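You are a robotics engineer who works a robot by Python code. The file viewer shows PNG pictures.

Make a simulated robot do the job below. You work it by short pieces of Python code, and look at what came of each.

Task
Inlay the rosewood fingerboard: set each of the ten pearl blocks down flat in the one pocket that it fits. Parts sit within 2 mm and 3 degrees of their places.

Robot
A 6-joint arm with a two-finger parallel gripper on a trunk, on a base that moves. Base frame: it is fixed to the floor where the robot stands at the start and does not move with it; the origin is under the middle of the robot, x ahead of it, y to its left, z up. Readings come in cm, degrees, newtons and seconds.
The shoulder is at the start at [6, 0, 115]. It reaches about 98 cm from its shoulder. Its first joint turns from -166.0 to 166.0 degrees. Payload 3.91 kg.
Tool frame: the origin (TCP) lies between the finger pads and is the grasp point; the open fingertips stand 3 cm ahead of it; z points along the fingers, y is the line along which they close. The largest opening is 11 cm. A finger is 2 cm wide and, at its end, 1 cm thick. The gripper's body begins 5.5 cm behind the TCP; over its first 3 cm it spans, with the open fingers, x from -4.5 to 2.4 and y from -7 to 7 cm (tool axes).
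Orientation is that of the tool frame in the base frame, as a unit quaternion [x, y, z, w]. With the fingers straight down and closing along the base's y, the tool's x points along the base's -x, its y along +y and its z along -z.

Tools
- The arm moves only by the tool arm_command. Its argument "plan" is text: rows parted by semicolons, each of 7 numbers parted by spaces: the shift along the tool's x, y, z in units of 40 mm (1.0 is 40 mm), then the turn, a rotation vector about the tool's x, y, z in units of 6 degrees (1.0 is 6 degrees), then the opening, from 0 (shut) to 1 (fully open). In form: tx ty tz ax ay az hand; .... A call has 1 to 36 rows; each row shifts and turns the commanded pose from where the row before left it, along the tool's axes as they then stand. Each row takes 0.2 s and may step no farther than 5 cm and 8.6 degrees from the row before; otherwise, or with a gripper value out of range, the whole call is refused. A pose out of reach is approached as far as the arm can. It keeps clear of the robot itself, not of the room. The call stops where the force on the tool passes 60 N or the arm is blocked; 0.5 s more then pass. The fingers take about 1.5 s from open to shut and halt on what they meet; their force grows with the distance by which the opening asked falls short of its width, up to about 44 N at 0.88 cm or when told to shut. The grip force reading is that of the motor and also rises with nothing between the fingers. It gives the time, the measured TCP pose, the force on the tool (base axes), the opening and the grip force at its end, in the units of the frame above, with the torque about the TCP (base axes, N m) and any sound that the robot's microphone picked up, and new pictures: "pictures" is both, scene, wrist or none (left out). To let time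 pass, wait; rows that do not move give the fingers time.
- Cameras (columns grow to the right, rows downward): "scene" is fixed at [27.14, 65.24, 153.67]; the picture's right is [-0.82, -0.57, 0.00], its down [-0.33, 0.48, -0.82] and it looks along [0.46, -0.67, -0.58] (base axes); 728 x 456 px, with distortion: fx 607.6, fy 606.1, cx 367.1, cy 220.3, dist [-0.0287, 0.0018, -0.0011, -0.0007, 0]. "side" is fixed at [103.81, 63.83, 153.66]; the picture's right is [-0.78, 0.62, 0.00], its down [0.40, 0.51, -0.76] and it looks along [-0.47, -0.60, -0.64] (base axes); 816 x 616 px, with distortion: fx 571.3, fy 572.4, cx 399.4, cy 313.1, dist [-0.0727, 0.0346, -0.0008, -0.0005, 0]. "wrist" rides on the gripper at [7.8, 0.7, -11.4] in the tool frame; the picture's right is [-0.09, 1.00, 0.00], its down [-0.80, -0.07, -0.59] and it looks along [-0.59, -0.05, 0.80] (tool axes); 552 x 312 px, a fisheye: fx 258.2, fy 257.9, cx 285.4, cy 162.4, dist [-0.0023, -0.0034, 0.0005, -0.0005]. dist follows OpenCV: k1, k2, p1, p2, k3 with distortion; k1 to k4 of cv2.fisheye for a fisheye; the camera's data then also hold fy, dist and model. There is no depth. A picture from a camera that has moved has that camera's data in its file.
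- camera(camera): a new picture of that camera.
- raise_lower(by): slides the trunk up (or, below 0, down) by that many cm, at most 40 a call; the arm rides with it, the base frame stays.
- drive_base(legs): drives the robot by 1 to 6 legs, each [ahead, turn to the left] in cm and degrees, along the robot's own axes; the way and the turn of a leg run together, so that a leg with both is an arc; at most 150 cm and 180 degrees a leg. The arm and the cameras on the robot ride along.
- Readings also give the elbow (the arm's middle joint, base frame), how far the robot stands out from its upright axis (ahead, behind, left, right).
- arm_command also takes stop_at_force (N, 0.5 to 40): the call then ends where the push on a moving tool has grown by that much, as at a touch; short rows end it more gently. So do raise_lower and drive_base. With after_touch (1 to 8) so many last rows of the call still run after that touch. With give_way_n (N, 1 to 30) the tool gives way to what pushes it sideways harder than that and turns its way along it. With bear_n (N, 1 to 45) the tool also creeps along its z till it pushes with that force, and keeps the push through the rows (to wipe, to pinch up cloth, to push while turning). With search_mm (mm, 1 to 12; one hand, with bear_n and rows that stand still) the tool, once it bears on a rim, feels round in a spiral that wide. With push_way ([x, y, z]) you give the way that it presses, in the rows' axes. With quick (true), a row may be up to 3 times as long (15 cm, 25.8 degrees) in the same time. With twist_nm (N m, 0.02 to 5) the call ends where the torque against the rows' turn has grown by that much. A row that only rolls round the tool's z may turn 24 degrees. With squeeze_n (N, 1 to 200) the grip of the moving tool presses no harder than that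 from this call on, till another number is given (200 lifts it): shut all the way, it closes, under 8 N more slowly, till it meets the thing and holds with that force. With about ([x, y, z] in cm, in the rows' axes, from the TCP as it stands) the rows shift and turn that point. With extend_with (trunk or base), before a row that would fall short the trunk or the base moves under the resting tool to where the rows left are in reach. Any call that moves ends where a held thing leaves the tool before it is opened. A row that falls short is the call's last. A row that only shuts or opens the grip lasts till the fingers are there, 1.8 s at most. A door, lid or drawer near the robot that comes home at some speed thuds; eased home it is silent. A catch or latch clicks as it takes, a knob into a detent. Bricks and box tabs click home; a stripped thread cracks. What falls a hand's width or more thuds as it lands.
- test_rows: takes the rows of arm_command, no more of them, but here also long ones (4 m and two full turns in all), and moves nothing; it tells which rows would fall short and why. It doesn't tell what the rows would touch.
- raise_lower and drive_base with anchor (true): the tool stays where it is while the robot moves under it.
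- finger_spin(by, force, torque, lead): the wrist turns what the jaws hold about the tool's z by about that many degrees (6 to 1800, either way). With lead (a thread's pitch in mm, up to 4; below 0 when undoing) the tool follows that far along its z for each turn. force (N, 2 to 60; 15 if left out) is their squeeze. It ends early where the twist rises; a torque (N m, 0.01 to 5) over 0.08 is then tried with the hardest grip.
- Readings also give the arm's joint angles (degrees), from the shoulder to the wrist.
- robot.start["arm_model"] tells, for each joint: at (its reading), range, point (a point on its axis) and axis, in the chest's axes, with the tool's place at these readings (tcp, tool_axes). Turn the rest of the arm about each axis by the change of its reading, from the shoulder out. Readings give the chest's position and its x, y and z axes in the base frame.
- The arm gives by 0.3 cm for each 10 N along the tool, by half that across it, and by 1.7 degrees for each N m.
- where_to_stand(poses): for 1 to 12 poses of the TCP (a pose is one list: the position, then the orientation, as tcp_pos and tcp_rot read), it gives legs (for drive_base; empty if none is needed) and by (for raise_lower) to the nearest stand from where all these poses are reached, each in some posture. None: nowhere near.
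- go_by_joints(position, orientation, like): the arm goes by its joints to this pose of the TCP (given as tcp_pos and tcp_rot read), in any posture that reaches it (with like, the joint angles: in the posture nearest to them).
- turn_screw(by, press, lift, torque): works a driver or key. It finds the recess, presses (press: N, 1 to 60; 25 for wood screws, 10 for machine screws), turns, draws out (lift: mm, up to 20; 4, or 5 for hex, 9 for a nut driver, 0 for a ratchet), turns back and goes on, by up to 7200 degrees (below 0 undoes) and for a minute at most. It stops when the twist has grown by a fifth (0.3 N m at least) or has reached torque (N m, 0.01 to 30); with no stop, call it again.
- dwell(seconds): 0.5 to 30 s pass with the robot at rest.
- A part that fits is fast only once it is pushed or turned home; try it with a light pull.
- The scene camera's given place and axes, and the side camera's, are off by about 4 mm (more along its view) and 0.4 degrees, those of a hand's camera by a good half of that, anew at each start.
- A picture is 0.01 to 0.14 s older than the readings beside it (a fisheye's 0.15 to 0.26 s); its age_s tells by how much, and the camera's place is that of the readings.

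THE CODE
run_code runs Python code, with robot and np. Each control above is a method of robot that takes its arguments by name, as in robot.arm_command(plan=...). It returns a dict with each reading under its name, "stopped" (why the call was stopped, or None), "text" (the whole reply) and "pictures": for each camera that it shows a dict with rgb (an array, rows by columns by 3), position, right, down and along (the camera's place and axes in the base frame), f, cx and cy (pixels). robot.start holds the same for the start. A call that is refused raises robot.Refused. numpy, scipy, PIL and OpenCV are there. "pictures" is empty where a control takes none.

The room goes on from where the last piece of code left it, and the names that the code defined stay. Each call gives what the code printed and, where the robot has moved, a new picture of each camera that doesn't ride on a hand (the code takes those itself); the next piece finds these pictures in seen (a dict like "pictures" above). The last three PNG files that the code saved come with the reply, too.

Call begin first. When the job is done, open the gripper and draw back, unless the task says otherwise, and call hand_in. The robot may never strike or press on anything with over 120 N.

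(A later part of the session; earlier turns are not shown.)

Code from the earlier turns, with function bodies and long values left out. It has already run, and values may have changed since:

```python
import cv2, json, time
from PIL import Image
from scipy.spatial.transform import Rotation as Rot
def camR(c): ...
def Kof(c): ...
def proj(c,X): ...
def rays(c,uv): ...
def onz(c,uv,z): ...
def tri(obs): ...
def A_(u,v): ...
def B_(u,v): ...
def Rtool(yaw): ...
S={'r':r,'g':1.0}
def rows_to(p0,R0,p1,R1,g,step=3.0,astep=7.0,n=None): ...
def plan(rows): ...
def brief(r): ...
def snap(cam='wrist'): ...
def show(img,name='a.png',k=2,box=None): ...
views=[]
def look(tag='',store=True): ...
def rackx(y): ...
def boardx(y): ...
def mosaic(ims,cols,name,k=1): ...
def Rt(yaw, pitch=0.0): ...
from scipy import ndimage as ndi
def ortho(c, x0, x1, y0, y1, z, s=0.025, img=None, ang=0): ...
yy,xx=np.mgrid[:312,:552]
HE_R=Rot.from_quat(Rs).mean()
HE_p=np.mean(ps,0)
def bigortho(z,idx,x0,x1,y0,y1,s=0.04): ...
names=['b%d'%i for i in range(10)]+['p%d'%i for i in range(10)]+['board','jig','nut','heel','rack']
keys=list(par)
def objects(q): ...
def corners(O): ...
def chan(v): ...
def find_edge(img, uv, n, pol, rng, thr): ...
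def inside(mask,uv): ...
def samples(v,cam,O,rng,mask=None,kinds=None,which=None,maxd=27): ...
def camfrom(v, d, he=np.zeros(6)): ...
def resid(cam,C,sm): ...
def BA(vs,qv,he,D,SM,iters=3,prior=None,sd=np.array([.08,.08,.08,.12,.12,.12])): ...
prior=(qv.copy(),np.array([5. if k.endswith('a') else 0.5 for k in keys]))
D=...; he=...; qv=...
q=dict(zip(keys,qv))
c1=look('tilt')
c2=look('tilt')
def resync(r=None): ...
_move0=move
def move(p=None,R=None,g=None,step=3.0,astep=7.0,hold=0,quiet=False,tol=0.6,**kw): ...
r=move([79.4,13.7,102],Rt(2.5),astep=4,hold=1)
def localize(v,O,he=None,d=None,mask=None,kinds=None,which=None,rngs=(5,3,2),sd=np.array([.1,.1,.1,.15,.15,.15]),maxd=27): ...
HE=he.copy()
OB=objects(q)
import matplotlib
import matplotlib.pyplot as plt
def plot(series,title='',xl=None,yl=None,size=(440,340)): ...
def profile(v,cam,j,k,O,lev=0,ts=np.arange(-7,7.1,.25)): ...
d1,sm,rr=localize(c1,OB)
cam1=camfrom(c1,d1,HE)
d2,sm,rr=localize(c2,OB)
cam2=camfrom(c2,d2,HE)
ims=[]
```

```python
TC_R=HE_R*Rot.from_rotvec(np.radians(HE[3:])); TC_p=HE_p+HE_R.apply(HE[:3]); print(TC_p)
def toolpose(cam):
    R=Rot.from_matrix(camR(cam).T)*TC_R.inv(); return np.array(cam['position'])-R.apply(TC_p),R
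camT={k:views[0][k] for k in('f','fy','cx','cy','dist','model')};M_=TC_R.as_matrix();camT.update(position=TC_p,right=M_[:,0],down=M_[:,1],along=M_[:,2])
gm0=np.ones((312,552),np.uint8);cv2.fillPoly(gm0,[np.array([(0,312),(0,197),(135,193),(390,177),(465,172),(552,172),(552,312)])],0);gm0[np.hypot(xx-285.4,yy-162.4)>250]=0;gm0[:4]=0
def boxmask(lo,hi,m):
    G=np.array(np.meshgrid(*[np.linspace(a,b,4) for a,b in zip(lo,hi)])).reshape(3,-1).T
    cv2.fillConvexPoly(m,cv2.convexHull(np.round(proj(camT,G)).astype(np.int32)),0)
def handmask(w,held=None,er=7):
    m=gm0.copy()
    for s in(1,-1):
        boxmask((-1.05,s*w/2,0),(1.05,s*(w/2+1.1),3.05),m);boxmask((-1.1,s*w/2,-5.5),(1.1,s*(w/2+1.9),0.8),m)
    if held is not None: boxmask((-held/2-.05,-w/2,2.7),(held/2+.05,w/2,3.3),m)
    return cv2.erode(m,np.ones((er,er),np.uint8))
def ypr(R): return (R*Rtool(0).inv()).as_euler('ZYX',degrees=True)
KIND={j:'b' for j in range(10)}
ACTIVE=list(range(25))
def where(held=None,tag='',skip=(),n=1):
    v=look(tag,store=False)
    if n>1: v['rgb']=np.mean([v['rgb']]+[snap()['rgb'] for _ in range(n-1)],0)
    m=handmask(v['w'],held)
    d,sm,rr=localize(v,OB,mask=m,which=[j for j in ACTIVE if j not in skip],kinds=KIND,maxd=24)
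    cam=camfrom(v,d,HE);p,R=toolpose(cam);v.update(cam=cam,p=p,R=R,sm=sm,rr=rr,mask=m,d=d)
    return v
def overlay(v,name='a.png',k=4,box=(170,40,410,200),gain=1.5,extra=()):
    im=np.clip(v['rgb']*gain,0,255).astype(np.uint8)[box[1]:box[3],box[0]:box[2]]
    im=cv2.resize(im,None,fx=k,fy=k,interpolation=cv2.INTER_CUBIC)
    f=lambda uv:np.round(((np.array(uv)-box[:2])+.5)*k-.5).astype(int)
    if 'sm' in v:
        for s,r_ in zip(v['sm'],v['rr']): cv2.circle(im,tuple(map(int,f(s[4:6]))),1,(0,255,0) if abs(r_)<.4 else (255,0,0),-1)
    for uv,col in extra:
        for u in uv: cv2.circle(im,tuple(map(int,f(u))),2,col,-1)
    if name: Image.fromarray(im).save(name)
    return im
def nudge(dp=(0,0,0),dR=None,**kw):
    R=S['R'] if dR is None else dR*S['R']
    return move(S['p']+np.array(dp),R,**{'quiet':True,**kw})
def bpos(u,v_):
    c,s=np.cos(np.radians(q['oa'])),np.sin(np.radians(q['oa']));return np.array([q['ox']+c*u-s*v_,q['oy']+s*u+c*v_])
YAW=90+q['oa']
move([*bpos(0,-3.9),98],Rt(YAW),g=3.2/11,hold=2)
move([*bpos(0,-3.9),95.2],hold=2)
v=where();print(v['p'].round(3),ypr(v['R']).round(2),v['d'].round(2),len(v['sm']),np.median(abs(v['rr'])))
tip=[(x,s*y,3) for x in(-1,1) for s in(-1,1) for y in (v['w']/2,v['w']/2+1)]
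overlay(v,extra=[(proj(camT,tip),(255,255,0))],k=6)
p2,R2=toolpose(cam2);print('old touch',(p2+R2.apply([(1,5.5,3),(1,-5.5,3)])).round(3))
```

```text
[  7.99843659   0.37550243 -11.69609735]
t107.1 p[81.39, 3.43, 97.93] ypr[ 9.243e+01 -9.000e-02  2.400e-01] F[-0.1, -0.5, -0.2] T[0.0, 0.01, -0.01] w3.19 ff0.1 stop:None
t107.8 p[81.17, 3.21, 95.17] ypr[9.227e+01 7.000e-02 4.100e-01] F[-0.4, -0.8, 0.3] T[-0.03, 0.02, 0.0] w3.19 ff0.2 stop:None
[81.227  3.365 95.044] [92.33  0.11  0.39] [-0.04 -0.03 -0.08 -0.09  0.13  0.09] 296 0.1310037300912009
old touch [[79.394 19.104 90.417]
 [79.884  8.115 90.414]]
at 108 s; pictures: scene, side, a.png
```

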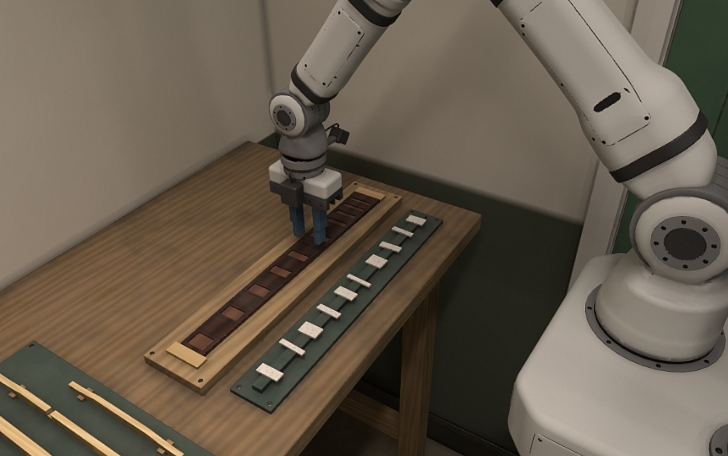

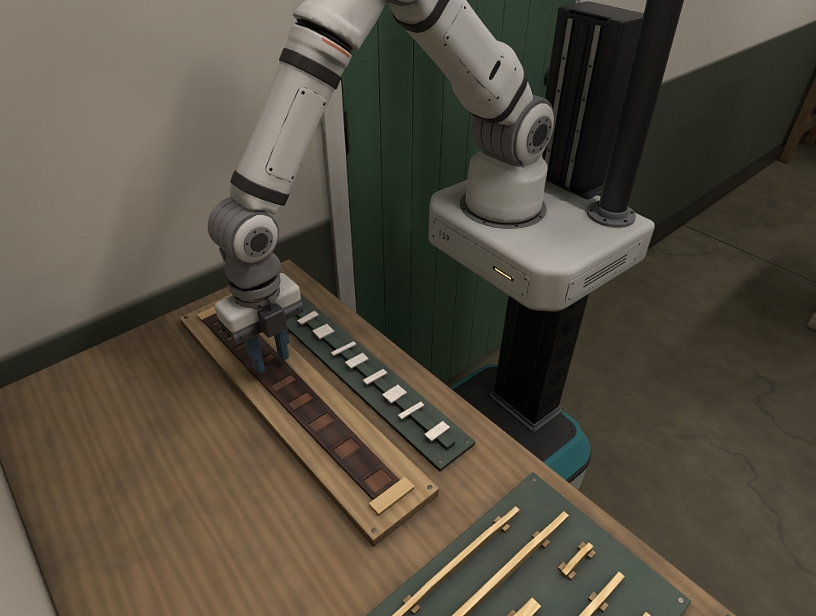

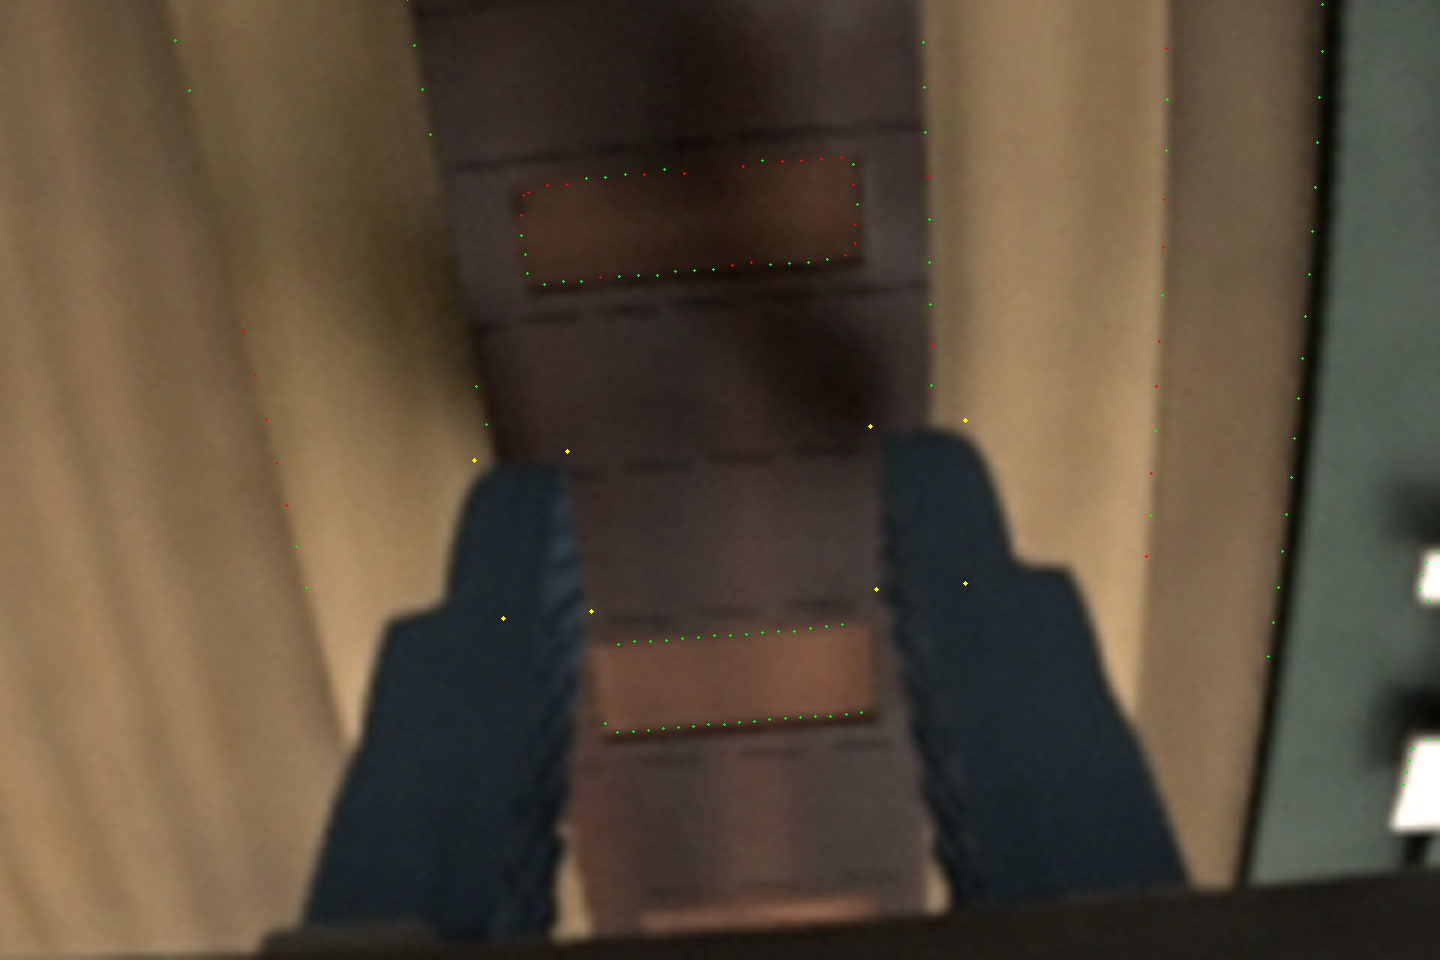

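```python
def meanF(n=5):
    r=robot.arm_command(plan=plan([[0,0,0,0,0,0,S['g']]]*n));S['r']=r
    return np.array(r['mean force'])
def servo(pt,Rt_,held=None,skip=(),iters=4,tp=0.012,ta=0.12,verbose=True,v=None,gain=1.0):
    for it in range(iters+1):
        if v is None or it>0: v=where(held,skip=skip)
        e=np.array(pt)-v['p'];dR=Rt_*v['R'].inv();ea=np.degrees(dR.as_rotvec())
        if verbose: print('  err',(e*10).round(2),'mm',ea.round(2),'n',len(v['sm']),'res %.2f'%np.median(abs(v['rr'])))
        if np.linalg.norm(e)>1.0 or np.linalg.norm(ea)>2: raise RuntimeError('servo error too large')
        if (np.abs(e).max()<tp and np.abs(ea).max()<ta) or it==iters: break
        nudge(e*gain,dR if np.abs(ea).max()>ta*.7 else None,hold=1)
    return v
v=servo([*bpos(0,-3.9),94.0],Rt(YAW),v=None) if False else None
nudge([0,0,-1.0],hold=1)
v=servo([*bpos(0,-3.9),94.0],Rt(YAW))
F0=meanF(8);print(F0)
nudge([0,0,-.35],hold=1)
for i in range(14):
    F=meanF();v=where();print(i,(S['p']).round(3),v['p'].round(3),ypr(v['R']).round(2),F)
    if F[2]>5: break
    nudge([0,0,-.04],hold=1)
for i in range(8):
    nudge([0,0,.04],hold=1)
    F=meanF();v=where();print(i,(S['p']).round(3),v['p'].round(3),ypr(v['R']).round(2),F)
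```

```text
err [ 1.33  0.63 -0.66] mm [ 0.09 -0.46  0.17] n 292 res 0.14
  err [-0.3   1.02 -0.28] mm [-0.19 -0.07  0.15] n 303 res 0.14
  err [ 0.12 -0.33  0.3 ] mm [ 0.29  0.26 -0.35] n 295 res 0.14
  err [-0.26 -0.01  0.6 ] mm [-0.21 -0.09  0.19] n 289 res 0.14
  err [-0.49 -0.05 -0.24] mm [-0.19 -0.05  0.19] n 294 res 0.12
[-0.09 -0.13  0.18]
0 [81.413  3.677 93.846] [81.306  3.503 93.685] [ 9.236e+01 -1.700e-01  8.000e-02] [-0.03 -0.17  0.15]
1 [81.413  3.677 93.806] [81.31   3.499 93.687] [ 9.235e+01 -1.700e-01  8.000e-02] [-0.24 -0.11  0.05]
2 [81.413  3.677 93.766] [81.341  3.51  93.625] [92.38 -0.21  0.1 ] [ 0.13  0.07 -0.3 ]
3 [81.413  3.677 93.726] [81.36   3.501 93.514] [ 9.233e+01 -2.200e-01  4.000e-02] [0.16 0.18 0.12]
4 [81.413  3.677 93.686] [81.358  3.503 93.505] [ 9.234e+01 -2.300e-01  7.000e-02] [-0.1  -0.02  0.03]
5 [81.413  3.677 93.646] [81.358  3.5   93.509] [ 9.234e+01 -2.300e-01  6.000e-02] [-0.23  0.18 -0.01]
6 [81.413  3.677 93.606] [81.359  3.5   93.506] [ 9.234e+01 -2.300e-01  7.000e-02] [0.   0.33 0.3 ]
7 [81.413  3.677 93.566] [81.358  3.501 93.511] [ 9.234e+01 -2.200e-01  5.000e-02] [ 0.3  -0.07 -0.23]
8 [81.413  3.677 93.526] [81.367  3.506 93.404] [92.35 -0.21  0.13] [-0.29 -0.19  0.57]
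9 [81.413  3.677 93.486] [81.366  3.51  93.399] [92.36 -0.21  0.14] [-0.5   0.13  0.77]
10 [81.413  3.677 93.446] [81.352  3.521 93.399] [ 9.247e+01 -9.000e-02  6.000e-02] [ 1.47 -0.39  2.96]
11 [81.413  3.677 93.406] [81.355  3.51  93.409] [ 9.242e+01 -1.100e-01  3.000e-02] [-0.08  0.04  3.23]
12 [81.413  3.677 93.366] [81.355  3.515 93.407] [ 9.243e+01 -8.000e-02  4.000e-02] [-0.18  0.28  2.92]
13 [81.413  3.677 93.326] [81.35   3.518 93.403] [ 9.248e+01 -2.000e-02  5.000e-02] [ 0.57 -2.12  5.16]
0 [81.413  3.677 93.366] [81.353  3.53  93.401] [9.253e+01 3.000e-02 7.000e-02] [ 0.65 -2.21  5.42]
1 [81.413  3.677 93.406] [81.358  3.516 93.407] [ 9.245e+01 -8.000e-02  6.000e-02] [-0.42  0.01  2.86]
2 [81.413  3.677 93.446] [81.36   3.508 93.41 ] [ 9.242e+01 -1.100e-01  5.000e-02] [-0.26 -0.18  2.89]
3 [81.413  3.677 93.486] [81.317  3.57  93.412] [ 9.237e+01 -1.700e-01  2.000e-02] [-0.52  0.26  0.58]
4 [81.413  3.677 93.526] [81.321  3.575 93.405] [ 9.239e+01 -1.600e-01  6.000e-02] [-0.62  0.63  0.7 ]
5 [81.413  3.677 93.566] [81.322  3.577 93.403] [ 9.24e+01 -1.40e-01  7.00e-02] [-0.83  0.22  0.72]
6 [81.413  3.677 93.606] [81.336  3.585 93.481] [ 9.243e+01 -1.000e-01 -2.000e-02] [-0.17 -0.12 -0.18]
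7 [81.413  3.677 93.646] [81.333  3.578 93.487] [ 9.24e+01 -1.20e-01 -6.00e-02] [-0.07  0.06  0.22]
at 162 s; pictures: scene, side
```

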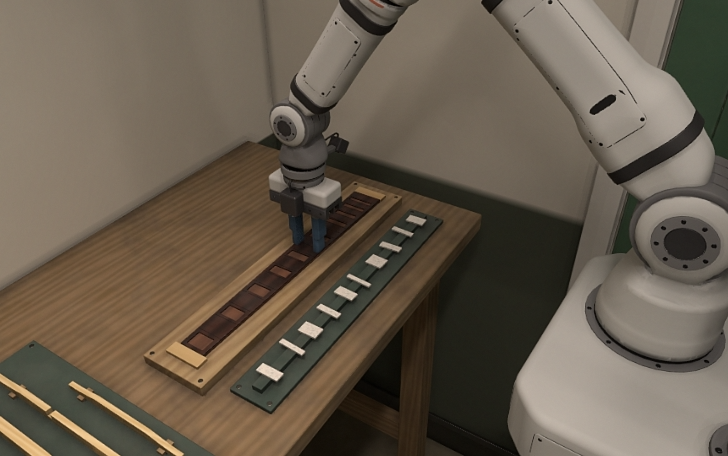

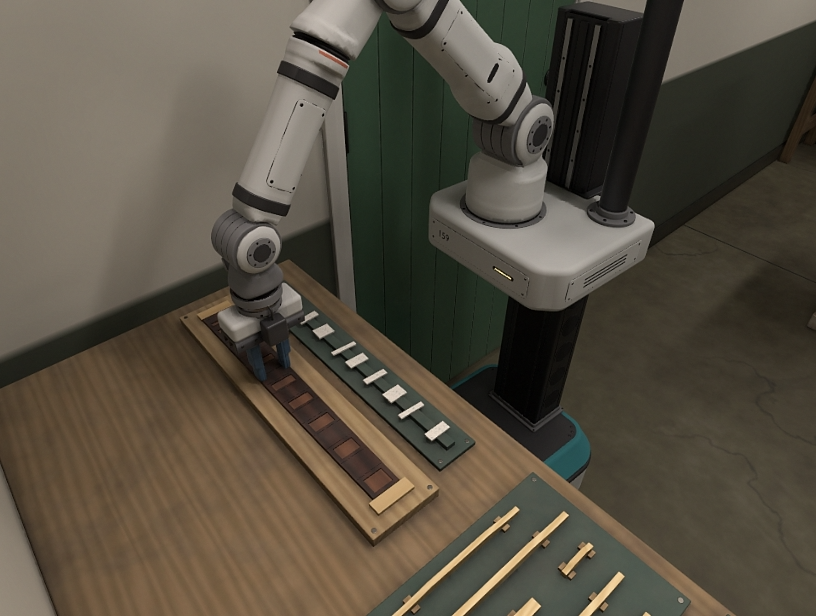

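```python
ZT=93.405-q['zb'];print(ZT)
nudge([0,0,.5],hold=1)
base=S['p'].copy()
def hop(p,R=None,up=0.4,hold=1,**kw):
    R=S['R'] if R is None else R;p=np.array(p,float);g=S['g']
    rows=rows_to(S['p'],S['R'],p+[0,0,up],R,g)+rows_to(p+[0,0,up],R,p,R,g)+[[0]*6+[g]]*hold
    r=robot.arm_command(plan=plan(rows),**kw);S.update(p=p,R=R,r=r)
    if r['stopped']: resync(r);print('STOP',r['stopped'])
    return r
np.set_printoptions(suppress=True,linewidth=200)
for ax in range(3):
    for k in range(8):
        d=np.zeros(3);d[ax]=k*.02
        hop(base+d);v=where();print(ax,k,((v['p']-S['p'])*10).round(2),ypr(v['R']).round(2),v['joints'])
```

```text
2.9639514866528742
0 0 [-0.85 -1.62 -1.01] [92.42 -0.13 -0.03] [-3.7, 40.5, 0.0, 104.9, 0.3, 34.3, -88.9]
0 1 [-0.98 -0.72 -1.3 ] [92.39 -0.12 -0.1 ] [-3.8, 40.6, 0.0, 104.9, 0.3, 34.3, -88.8]
0 2 [-0.94 -0.81 -1.46] [92.45 -0.11 -0.02] [-3.7, 40.6, 0.0, 104.9, 0.3, 34.3, -88.8]
0 3 [-1.03 -1.13 -1.32] [92.43 -0.11 -0.04] [-3.7, 40.6, 0.0, 104.8, 0.3, 34.4, -88.8]
0 4 [-0.88 -1.09 -0.88] [92.42 -0.11 -0.04] [-3.7, 40.6, 0.0, 104.8, 0.3, 34.4, -88.8]
0 5 [-0.76 -1.09 -1.29] [92.4  -0.09 -0.07] [-3.7, 40.7, 0.0, 104.7, 0.3, 34.4, -88.8]
0 6 [-0.75 -0.98 -1.32] [92.43 -0.13 -0.06] [-3.7, 40.7, 0.0, 104.6, 0.3, 34.5, -88.8]
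0 7 [-0.53 -0.96 -1.26] [92.42 -0.12 -0.06] [-3.7, 40.7, 0.0, 104.6, 0.3, 34.5, -88.8]
1 0 [-1.19 -1.33 -1.41] [92.43 -0.11 -0.01] [-3.7, 40.5, 0.0, 105.0, 0.3, 34.3, -88.8]
1 1 [-0.63 -1.49 -1.18] [92.41 -0.06 -0.04] [-3.7, 40.6, 0.0, 104.9, 0.3, 34.3, -88.8]
1 2 [-1.33 -1.45 -1.65] [92.41 -0.08 -0.05] [-3.7, 40.6, 0.0, 105.0, 0.3, 34.2, -88.8]
1 3 [-0.9  -1.6  -1.31] [92.42 -0.08 -0.05] [-3.7, 40.6, 0.0, 104.9, 0.3, 34.3, -88.8]
1 4 [-0.97 -0.86 -1.43] [92.42 -0.08  0.  ] [-3.8, 40.5, 0.0, 105.0, 0.3, 34.3, -88.7]
1 5 [-0.75 -1.04 -0.95] [92.42 -0.1  -0.03] [-3.8, 40.5, 0.0, 104.9, 0.3, 34.4, -88.7]
1 6 [-1.43 -1.51 -0.95] [92.42 -0.07 -0.02] [-3.8, 40.5, 0.0, 105.0, 0.3, 34.3, -88.7]
1 7 [-1.61 -0.82 -1.37] [92.43 -0.11 -0.03] [-3.9, 40.5, 0.0, 105.1, 0.3, 34.2, -88.6]
2 0 [-1.31 -1.09 -1.5 ] [92.44 -0.1  -0.01] [-3.7, 40.5, 0.0, 105.0, 0.3, 34.2, -88.8]
2 1 [-0.91 -1.04 -1.31] [92.43 -0.11 -0.03] [-3.7, 40.5, 0.0, 104.9, 0.3, 34.3, -88.8]
2 2 [-0.6  -0.97 -1.17] [92.43 -0.07 -0.03] [-3.7, 40.5, 0.0, 104.9, 0.3, 34.4, -88.8]
2 3 [-0.34 -0.97 -1.26] [92.41 -0.07 -0.08] [-3.7, 40.5, 0.0, 104.8, 0.3, 34.4, -88.8]
2 4 [-0.66 -1.41 -1.54] [92.4  -0.11 -0.07] [-3.7, 40.5, 0.0, 104.9, 0.3, 34.4, -88.8]
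2 5 [-0.87 -0.52 -1.38] [92.41 -0.13 -0.05] [-3.8, 40.5, 0.0, 104.9, 0.3, 34.4, -88.8]
2 6 [-0.54 -0.46 -1.22] [92.43 -0.13 -0.06] [-3.8, 40.5, 0.0, 104.9, 0.3, 34.5, -88.7]
2 7 [-1.09 -1.02 -1.57] [92.42 -0.12 -0.03] [-3.7, 40.4, 0.0, 105.0, 0.3, 34.4, -88.8]
at 192 s; pictures: scene, side
```

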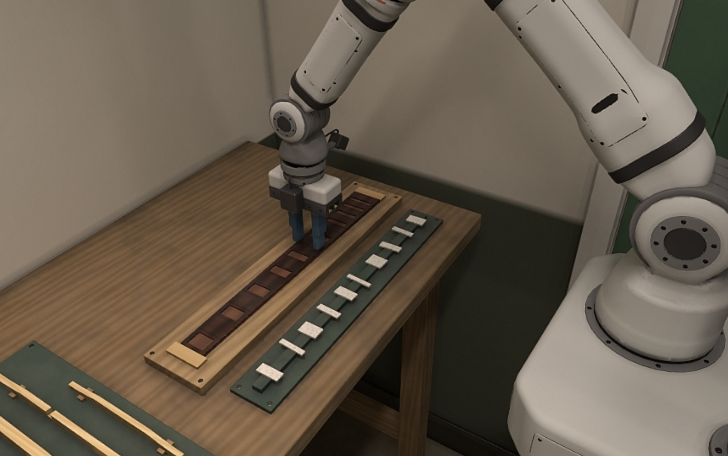

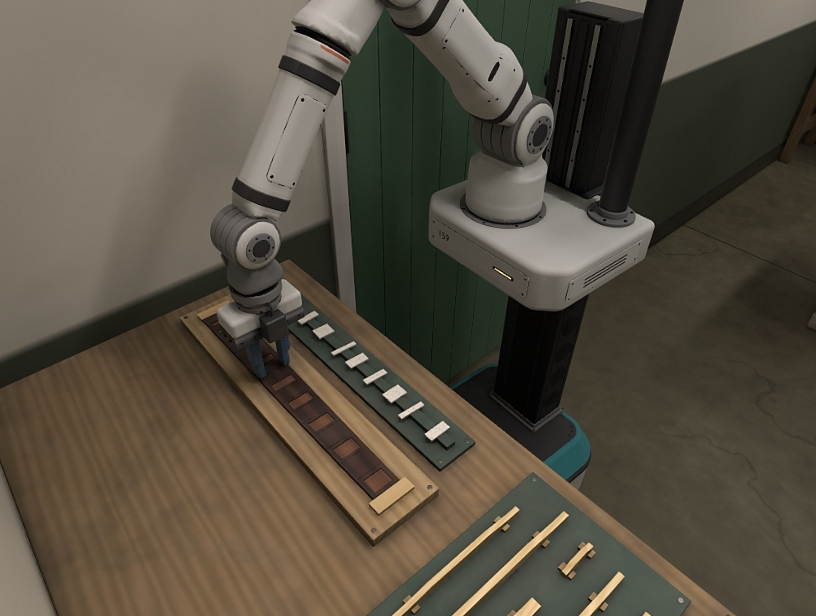

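```python
base=S['p'].copy()+[0,0,.3]
for k in range(6):
    hop(base);v=where();print(k,((v['p']-base)*10).round(2),ypr(v['R']).round(2),v['joints'])
def trunk(by,**kw):
    r=robot.raise_lower(by=by,**kw);S['r']=r;S['p']=S['p']+[0,0,by]
    if r['stopped']: print('STOP',r['stopped'])
    return r
def seeonly(held=None,skip=(),n=1):
    v=snap();v['w']=S['r']['grip_width']
    if n>1: v['rgb']=np.mean([v['rgb']]+[snap()['rgb'] for _ in range(n-1)],0)
    m=handmask(v['w'],held)
    d,sm,rr=localize(v,OB,mask=m,which=[j for j in ACTIVE if j not in skip],kinds=KIND,maxd=24)
    cam=camfrom(v,d,HE);p,R=toolpose(cam);v.update(cam=cam,p=p,R=R,sm=sm,rr=rr,mask=m,d=d)
    return v
for by in (0.3,-0.1,-0.1,-0.05,-0.05,-0.03,-0.03):
    try:
        r=trunk(by)
    except robot.Refused as e:
        print(by,'refused',e);continue
    robot.dwell(seconds=0.5)
    v=seeonly();print(by,((v['p']-base)*10).round(2),ypr(v['R']).round(2),r['joint angles'],r['trunk travel left (down, up)'])
print(r['text'])
v=where();print('rows still',((v['p']-base)*10).round(2),ypr(v['R']).round(2),v['joints'])
```

```text
0 [-1.01 -0.89 -1.38] [92.43 -0.05 -0.01] [-3.8, 40.1, 0.0, 105.0, 0.3, 34.8, -88.8]
1 [-0.55 -0.84 -1.57] [92.43 -0.07 -0.04] [-3.8, 40.1, 0.0, 104.9, 0.3, 34.8, -88.8]
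2 [-1.12 -1.46 -1.3 ] [92.43 -0.12 -0.01] [-3.7, 40.1, 0.0, 105.0, 0.3, 34.8, -88.8]
3 [-0.82 -1.41 -1.29] [92.42 -0.12 -0.07] [-3.7, 40.1, 0.0, 104.9, 0.3, 34.8, -88.8]
4 [-0.43 -1.28 -1.54] [92.46 -0.1  -0.01] [-3.7, 40.1, 0.0, 104.8, 0.3, 34.8, -88.8]
5 [-1.68 -1.1  -1.67] [92.41 -0.12 -0.06] [-3.7, 40.0, 0.0, 105.1, 0.3, 34.7, -88.8]
0.3 [-1.43 -1.13  1.36] [92.4  -0.11 -0.07] [-3.7, 39.7, 0.0, 105.0, 0.3, 35.0, -88.8] [-57.8, 3.2]
-0.1 [-1.14 -1.03  0.75] [92.41 -0.08 -0.08] [-3.7, 39.8, 0.0, 105.0, 0.3, 35.0, -88.8] [-57.7, 3.3]
-0.1 [-0.95 -0.98 -0.53] [92.42 -0.11 -0.06] [-3.7, 40.0, 0.0, 105.0, 0.3, 34.9, -88.8] [-57.6, 3.4]
-0.05 [-0.99 -0.96 -0.56] [92.43 -0.1  -0.05] [-3.7, 40.0, 0.0, 104.9, 0.3, 34.9, -88.8] [-57.5, 3.5]
-0.05 [-0.78 -1.03 -1.77] [92.41 -0.11 -0.06] [-3.7, 40.1, 0.0, 104.9, 0.3, 34.7, -88.8] [-57.5, 3.5]
-0.03 [-0.83 -0.92 -1.81] [92.44 -0.07 -0.05] [-3.8, 40.1, 0.0, 104.9, 0.3, 34.7, -88.8] [-57.5, 3.5]
-0.03 [-0.82 -1.   -1.78] [92.41 -0.1  -0.06] [-3.8, 40.1, 0.0, 104.9, 0.3, 34.7, -88.8] [-57.4, 3.6]
clock: 206.7
tcp_pos: [81.28, 3.43, 94.54]
tcp_rot: [0.72, -0.694, 0.0, -0.003]
contact_force: [0.5, -0.3, -0.4]
wrist_torque: [0.02, 0.01, -0.03]
grip_width: 3.17
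finger_force: 0.1
joint angles: [-3.8, 40.1, 0.0, 104.9, 0.3, 34.7, -88.8]
elbow: [57.01, 1.7, 143.35]
trunk travel left (down, up): [-57.4, 3.6]
robot x, y, heading: [22.47, -0.1, 0.1]
stands out: [64.6, 26.0, 26.3, 26.3]
chest position: [22.57, 0.01, 114.99]
chest axes: [[1.0, 0.0, -0.0002], [0.0, 1.0, 0.0], [0.0002, 0.0, 1.0]]
rows still [-0.82 -0.97 -1.81] [92.43 -0.1  -0.04] [-3.8, 40.1, 0.0, 104.9, 0.3, 34.7, -88.8]
at 208 s; pictures: scene, side
```

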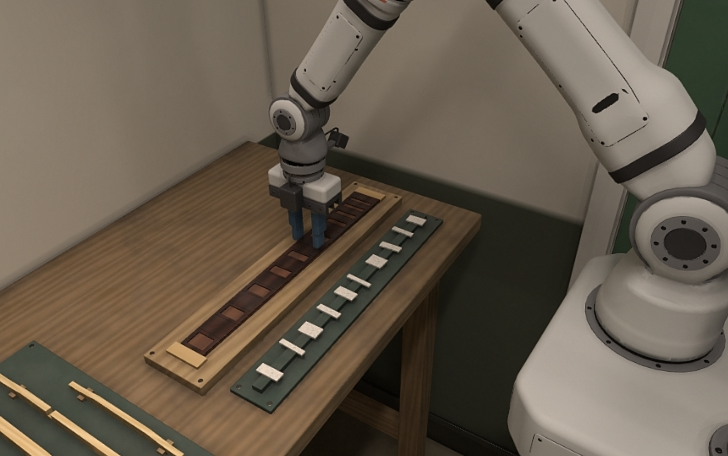

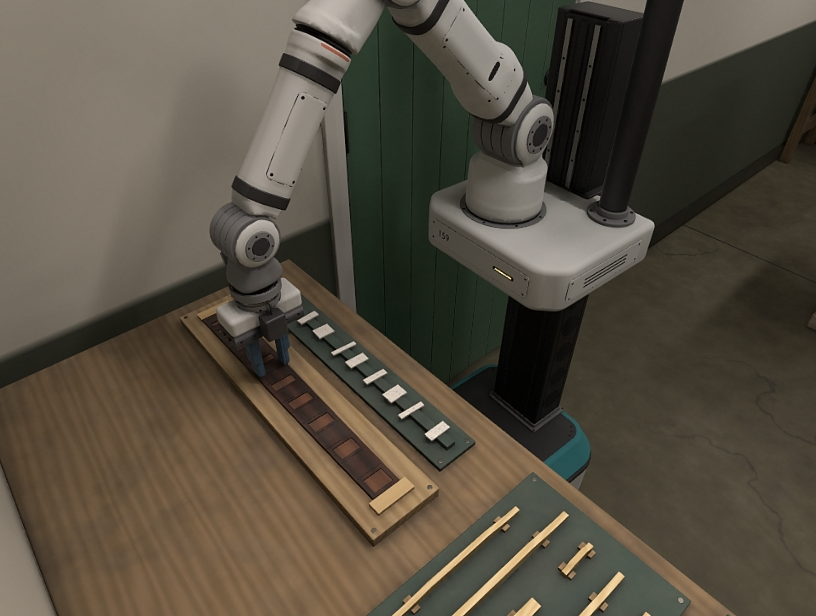

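```python
def glide(dp,n=3,hold=1,dR=None,**kw):
    p=S['p']+np.array(dp,float);R=S['R'] if dR is None else dR*S['R'];g=S['g']
    rows=rows_to(S['p'],S['R'],p,R,g,n=n)+[[0]*6+[g]]*hold
    r=robot.arm_command(plan=plan(rows),**kw);S.update(p=p,R=R,r=r)
    if r['stopped']: resync(r);print('STOP',r['stopped'])
    if 'short' in r['text']: print(r['text']);resync(r);raise RuntimeError('short')
    return r
for n,dz in((1,.13),(4,.13),(1,.05)):
    nudge([0,0,95.2-v['p'][2]],hold=1)
    tgt=bpos(0,-3.9)+np.random.uniform(-.1,.1,2);print('n',n,dz)
    v=where()
    for k in range(10):
        e=tgt-v['p'][:2]
        glide([*(e*(1 if k==0 else .6 if dz>.1 else .3)),-dz],n=n)
        v=where();print(k,'err',((v['p'][:2]-tgt)*10).round(2),'off',((v['p']-S['p'])*10).round(2),v['p'][2].round(3),ypr(v['R']).round(2))
```

```text
n 1 0.13
0 err [-0.45 -0.71] off [-1.26 -1.66 -1.51] 95.041 [92.42 -0.09 -0.03]
1 err [-0.08  0.77] off [-1.17 -0.61 -1.39] 94.922 [92.42 -0.12 -0.06]
2 err [-0.13 -0.66] off [-1.26 -1.57 -1.44] 94.787 [92.44 -0.1  -0.01]
3 err [-0.64  0.25] off [-1.85 -1.06 -1.39] 94.663 [92.43 -0.09 -0.06]
4 err [ 0.27 -0.64] off [-1.32 -1.8  -1.38] 94.533 [92.43 -0.13 -0.  ]
5 err [-0.24  0.33] off [-1.67 -1.21 -1.33] 94.408 [92.44 -0.08 -0.03]
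6 err [0.08 0.31] off [-1.49 -1.03 -1.36] 94.276 [92.45 -0.1  -0.01]
7 err [0.25 0.28] off [-1.28 -0.87 -1.28] 94.153 [92.43 -0.09 -0.04]
8 err [-0.45 -0.33] off [-1.83 -1.31 -1.22] 94.03 [92.42 -0.12 -0.03]
9 err [ 0.03 -0.31] off [-1.62 -1.49 -1.64] 93.857 [92.4  -0.1  -0.09]
n 4 0.13
0 err [-0.31  0.16] off [-1.61 -1.36 -1.35] 95.099 [92.4  -0.15 -0.11]
1 err [0.31 0.28] off [-1.17 -1.15 -1.05] 94.999 [92.42 -0.13 -0.02]
2 err [0.37 0.23] off [-0.92 -1.03 -0.85] 94.889 [92.4  -0.14 -0.1 ]
3 err [-0.8   0.54] off [-1.87 -0.58 -1.26] 94.718 [92.41 -0.09 -0.06]
4 err [-0.5   0.59] off [-2.05 -0.2  -0.5 ] 94.665 [92.42 -0.11 -0.07]
5 err [ 0.32 -0.64] off [-1.53 -1.08 -1.05] 94.479 [92.44 -0.1  -0.01]
6 err [0.45 0.25] off [-1.21 -0.57 -0.45] 94.409 [92.4  -0.1  -0.07]
7 err [ 0.02 -0.23] off [-1.37 -0.9  -0.19] 94.306 [92.43 -0.08 -0.04]
8 err [-0.97 -0.05] off [-2.34 -0.85 -0.29] 94.165 [92.39 -0.13 -0.07]
9 err [0.07 0.16] off [-1.88 -0.67 -0.33] 94.031 [92.42 -0.11 -0.04]
n 1 0.05
0 err [-0.18 -0.85] off [-1.59 -1.44 -0.13] 95.17 [92.4  -0.14 -0.07]
1 err [-0.39  0.09] off [-1.86 -0.75 -0.25] 95.108 [92.41 -0.14 -0.08]
2 err [-0.18  0.17] off [-1.76 -0.64 -0.01] 95.082 [92.42 -0.09 -0.07]
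3 err [-0.03  0.21] off [-1.66 -0.55  0.14] 95.047 [92.44 -0.14 -0.07]
4 err [0.2  0.18] off [-1.45 -0.52 -0.55] 94.927 [92.41 -0.11 -0.1 ]
5 err [-0.46 -0.5 ] off [-2.04 -1.14 -0.19] 94.913 [92.36 -0.14 -0.12]
6 err [-0.09 -0.37] off [-1.81 -1.16 -0.29] 94.853 [92.38 -0.09 -0.11]
7 err [ 0.06 -0.29] off [-1.69 -1.2  -0.2 ] 94.813 [92.41 -0.1  -0.08]
8 err [ 0.31 -0.24] off [-1.42 -1.24 -1.01] 94.682 [92.43 -0.11 -0.02]
9 err [ 0.28 -0.23] off [-1.36 -1.3  -0.54] 94.679 [92.42 -0.12 -0.04]
at 249 s; pictures: scene, side
```

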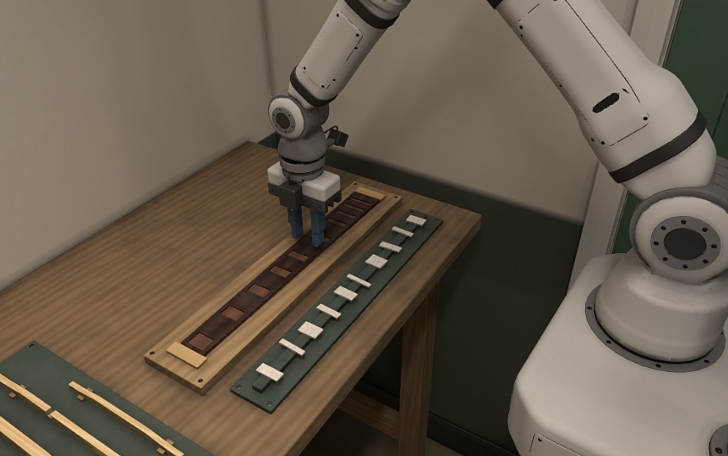

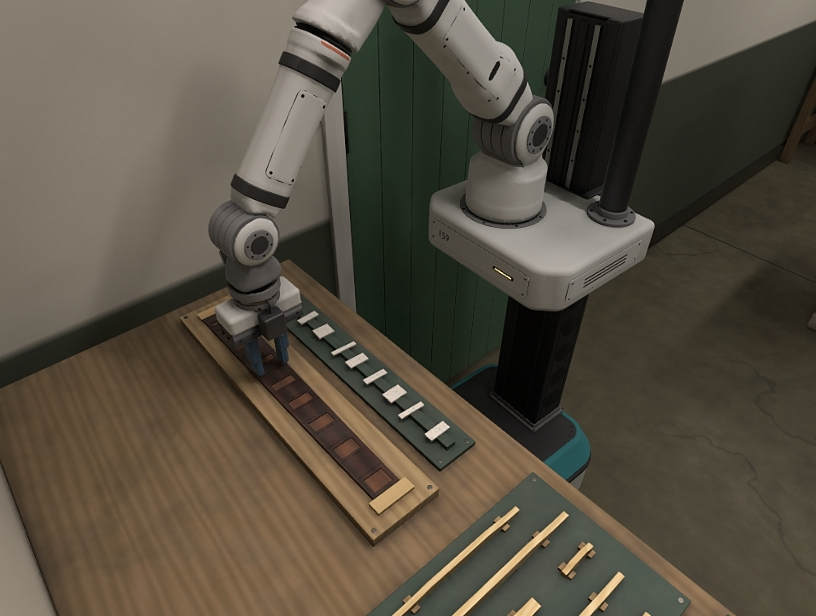

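```python
nudge([0,0,2.0],hold=1)
_samples0=samples
def samples(v,cam,O,rng,mask=None,kinds=None,which=None,maxd=27):
    sm=_samples0(v,cam,O,rng,mask,kinds,which,maxd)
    if not len(sm): return sm
    C=corners(O);j,k,l=sm[:,0].astype(int),sm[:,1].astype(int),sm[:,2].astype(int)
    A=C[j,0,k];B=C[j,0,(k+1)%4];X=A+sm[:,3:4]*(B-A)
    wd=np.abs(((proj(cam,X-[0,0,.1])-proj(cam,X))*sm[:,6:8]).sum(1))   # px per mm of side face
    blk=(j<10)&(l==1)
    sm[blk,2]=0; sm[blk,8]=np.where(k[blk]==3,.15+.3*wd[blk],.15+2.5*wd[blk])
    pk=(j>=10)&(j<20)&(l==1); sm[pk,8]=.4
    return sm
vs=[v for v in views]; D=np.vstack([D[:44],d1,d2]) if len(D)==44 else D
qv2,he2,D2=qv.copy(),he.copy(),D.copy()
for rng in (2,2):
    O=objects(dict(zip(keys,qv2)))
    SM=[samples(v,camfrom(v,D2[i],he2),O,rng) for i,v in enumerate(vs)]
    qv2,he2,D2,allr,sig=BA(vs,qv2,he2,D2,SM,4,prior)
    print(rng,sum(map(len,SM)),np.median(np.abs(np.concatenate(allr))).round(3),he2.round(3),D2.std(0).round(3))
q2=dict(zip(keys,qv2));print({k:round(float(x),3) for k,x in q2.items() if not k[1].isdigit() or k[0]=='L'})
O2=objects(q2)
PAIR=[6,2,9,4,0,7,3,8,1,5]
for p,b in enumerate(PAIR): print(p,b,O2[10+p,[0,1,3,5]].round(3),O2[b,[0,1,2,3,5]].round(3),'play',((O2[10+p,[3,5]]-O2[b,[3,5]])*10).round(2),'u',round(q2[f'p{p}u'],3))
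A=np.vstack(SM);R_=np.concatenate(allr)
for nm,sel in (('blk',A[:,0]<10),('pk',(A[:,0]>=10)&(A[:,0]<20)),('board',A[:,0]==20)):
    for k in range(4):
        for l in (0,1):
            s=sel&(A[:,1]==k)&(A[:,2]==l)
            if s.sum(): print(nm,k,l,s.sum(),np.median(R_[s]).round(2),np.median(abs(R_[s])).round(2))
```

```text
2 19356 0.119 [-0.345 -0.101 -0.206 -0.071 -0.034  0.2  ] [0.061 0.056 0.055 0.083 0.084 0.065]
2 19376 0.121 [-0.344 -0.101 -0.206 -0.072 -0.034  0.201] [0.061 0.056 0.056 0.083 0.084 0.065]
{'bz': 89.94, 'bt': 0.25, 'ox': 81.159, 'oy': 7.245, 'oa': 2.514, 'zb': 90.328, 'pd': 0.169, 'L0': 4.303, 'L1': 5.698, 'zj': 89.707, 'ju': -0.049, 'jv': 0.703, 'jL': 10.932, 'jW': 53.964, 'nv': 24.727, 'nu': -0.024, 'nL': 5.957, 'nW': 1.929, 'hv': -23.312, 'hu': -0.034, 'hL': 5.953, 'hW': 1.934, 'zs': 90.303, 'rx': 69.637, 'ry': 6.92, 'ra': 2.502, 'rL': 7.055, 'rW': 50.064, 'rz': 88.622, 'rt': 0.457}
0 6 [80.183 29.173  2.943  2.357] [69.926  0.039 -0.341  2.938  2.368] play [ 0.05 -0.11] u -0.014
1 2 [80.486 22.507  3.101  2.095] [69.125 18.419  2.597  3.105  2.112] play [-0.04 -0.17] u -0.003
2 9 [80.746 16.575  3.239  1.873] [ 70.528 -13.74    5.559   3.264   1.896] play [-0.25 -0.24] u -0.004
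3 4 [80.977 11.293  3.4    1.671] [69.529  9.227 -0.443  3.415  1.682] play [-0.15 -0.11] u -0.005
4 0 [81.178  6.591  3.557  1.488] [68.725 27.615  2.559  3.588  1.507] play [-0.31 -0.19] u -0.01
5 7 [81.443  0.48   3.712  1.264] [70.126 -4.554  5.62   3.741  1.278] play [-0.29 -0.14] u -0.013
6 3 [81.666 -4.659  3.883  1.071] [69.327 13.822 -0.473  3.894  1.074] play [-0.11 -0.03] u -0.016
7 8 [81.794 -7.625  4.038  0.963] [70.738 -9.426  0.263  4.056  0.972] play [-0.18 -0.09] u -0.018
8 1 [ 81.909 -10.262   4.189   0.868] [69.203 22.442 -1.369  4.225  0.863] play [-0.36  0.06] u -0.018
9 5 [ 82.005 -12.617   4.361   0.787] [69.598  5.632 -1.622  4.377  0.774] play [-0.16  0.13] u -0.026
blk 0 0 728 -0.06 0.11
blk 1 0 2201 -0.07 0.12
blk 2 0 771 -0.02 0.07
blk 3 0 2193 -0.01 0.08
pk 0 1 762 -0.01 0.1
pk 1 0 1095 -0.01 0.19
pk 1 1 1074 -0.0 0.15
pk 2 0 495 -0.02 0.15
pk 2 1 288 0.0 0.22
pk 3 0 1084 -0.01 0.15
pk 3 1 1108 0.01 0.13
board 0 0 1114 -0.02 0.1
board 2 0 421 -0.26 0.26
board 2 1 905 0.11 0.14
at 250 s; pictures: scene, side
```

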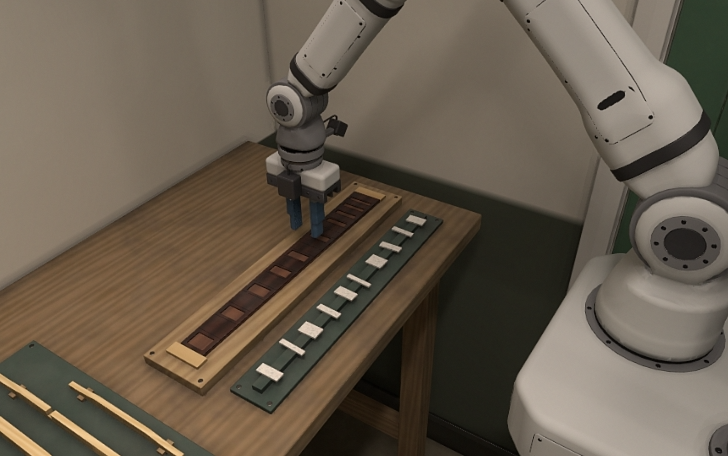

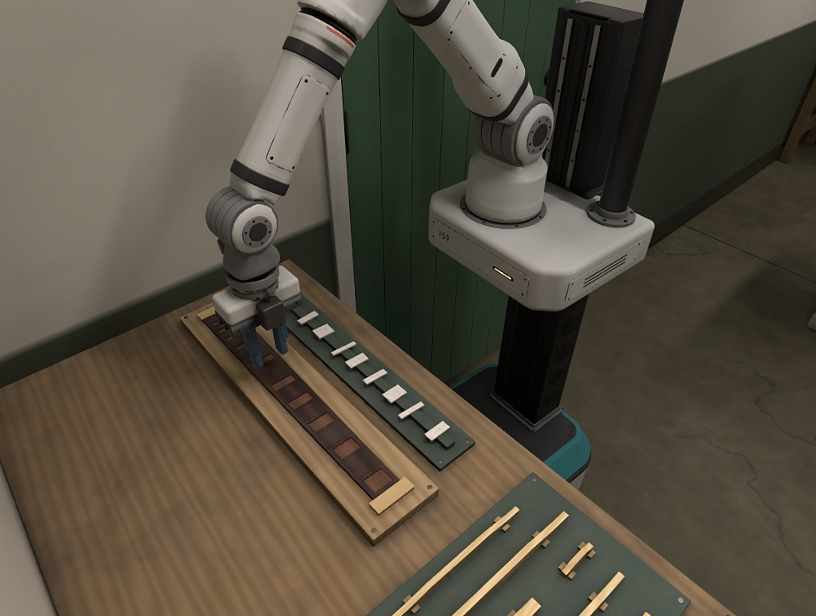

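```python
qv,he,D,q=qv2,he2,D2,q2;OB=objects(q);HE=he.copy()
TC_R=HE_R*Rot.from_rotvec(np.radians(HE[3:])); TC_p=HE_p+HE_R.apply(HE[:3]);M_=TC_R.as_matrix();camT.update(position=TC_p,right=M_[:,0],down=M_[:,1],along=M_[:,2])
ZT=14.660+TC_p[2];print(TC_p,ZT); YAW=90+q['oa'];BZ=q['bz'];ZB=q['zb']
def camat(p,R):
    c=dict(camT);M=(R*TC_R).as_matrix();c.update(position=np.array(p)+R.apply(TC_p),right=M[:,0],down=M[:,1],along=M[:,2]);return c
RH=Rt(90);camH=camat([0,0,0],RH)
def fitblock(v,cam,o,mask=None,free=(0,1,2,3,5),rngs=(5,3,2)):
    o=np.array(o,float);mask=gm0 if mask is None else mask
    def mk(o): o=o.copy();o[4]=o[3];o[7]=o[6]-.3;return o[None]
    for rng in rngs:
        sm=samples(v,cam,mk(o),rng,mask,{0:'b'},[0])
        for it in range(4):
            r=resid(cam,corners(mk(o)),sm);J=np.array([(resid(cam,corners(mk(o+np.eye(8)[a]*1e-4)),sm)-r)/1e-4 for a in free]).T
            w=1/(1+(r/.25)**2);o[list(free)]-=np.linalg.solve(J.T@(J*w[:,None])+1e-3*np.eye(len(free)),J.T@(w*r))
    return mk(o)[0],sm,r
def settle(pt,R,held=None,skip=(),tol=(.04,.04,.02),ta=.15,tries=14,verbose=True,v=None):
    # small corrections till the camera shows the tool within tol
    tol=np.array(tol)
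    for it in range(tries):
        if v is None or it>0: v=where(held,skip=skip)
        e=np.array(pt)-v['p'];dR=R*v['R'].inv();ea=np.degrees(dR.as_rotvec())
        if verbose: print('  err',(e*10).round(2),'mm',ea.round(2),'n',len(v['sm']),'res %.2f'%np.median(abs(v['rr'])),'F',S['r'].get('mean force'))
        if np.linalg.norm(e)>1.6 or np.linalg.norm(ea)>2: raise RuntimeError('error too large')
        if (np.abs(e)<tol).all() and np.abs(ea).max()<ta: return v
        big=np.abs(e)>.09
        glide(np.where(big,e*.9,np.where(np.abs(e)>tol*.6,e*.6,0)),n=1,dR=(Rot.from_rotvec(np.radians(ea)*.8) if np.abs(ea).max()>ta else None))
    print('  not settled');return where(held,skip=skip)
OFF=np.array([0.1,0.1,0.1])
def travel(p,R,g=None,z=96.0):
    if S['p'][2]<z: move([S['p'][0],S['p'][1],z],step=1.0,quiet=True)
    move([p[0],p[1],z],R,g=g,step=2.0,astep=3,quiet=True,hold=1)
    move(p,step=1.0,quiet=True,hold=1)
DR=S['R']*Rt(YAW).inv()   # commanded minus true orientation
def pre_pick(b,depth=0.18):
    o=OB[b];R=Rt(90+o[2])
    travel([o[0]+.1,o[1]+.1,BZ+ZT+.9],DR*R,g=(o[3]+1.0)/11)
    robot.arm_command(plan=plan([[0]*6+[S['g']]]*3))
    v=where();o2,sm,r=fitblock(v,v['cam'],o,v['mask']);print('block',b,'seen at',(o2-o)[[0,1,2,3,5]].round(3))
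    v=settle([o[0],o[1],BZ+ZT+.3],R,tol=(.08,.08,.1),v=v)
    v=settle([o[0],o[1],BZ+ZT-depth],R,tol=(.06,.06,.02),v=v)
    return v
v=pre_pick(6)
tip=[(x,s*y,ZT) for x in(-1,1) for s in(-1,1) for y in (v['w']/2,)]
overlay(v,extra=[(proj(camT,tip),(255,255,0))],k=6,gain=1.2)
```

```text
[  7.99908813   0.36882709 -11.58359456] 3.0764054407570853
block 6 seen at [-0.001  0.007  0.148 -0.009 -0.007]
  err [ 1.51 -0.25 -7.06] mm [-0.1   0.18 -0.  ] n 355 res 0.14 F [-0.07, -0.07, 0.06]
  err [-0.51 -0.04 -0.75] mm [-0.08  0.15  0.01] n 337 res 0.14 F [0.18, -0.02, -0.02]
  err [-0.07 -0.11 -0.23] mm [ 0.22 -0.25  0.01] n 332 res 0.14 F [0.41, 0.47, 0.12]
  err [-0.01  0.1  -0.1 ] mm [-0.07  0.15  0.05] n 336 res 0.15 F [-0.04, -0.25, -0.38]
  err [ 0.03  0.03 -0.08] mm [-0.01  0.14  0.04] n 329 res 0.13 F [-0.06, -0.38, 0.08]
  err [ 0.03  0.03 -4.88] mm [-0.01  0.14  0.04] n 329 res 0.13 F [-0.06, -0.38, 0.08]
  err [ 0.5  -0.83 -0.56] mm [-0.04  0.14  0.02] n 328 res 0.13 F [0.07, -0.11, -0.04]
  err [-0.31  0.03 -0.34] mm [-0.07  0.15 -0.  ] n 327 res 0.13 F [0.1, 0.42, -0.08]
  err [-0.64 -0.21 -0.12] mm [ 0.25 -0.23  0.03] n 324 res 0.13 F [-0.12, -0.06, -0.14]
  err [0.36 0.58 0.16] mm [-0.06  0.11  0.02] n 326 res 0.15 F [0.02, 0.14, 0.06]
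at 263 s; pictures: scene, side, a.png
```

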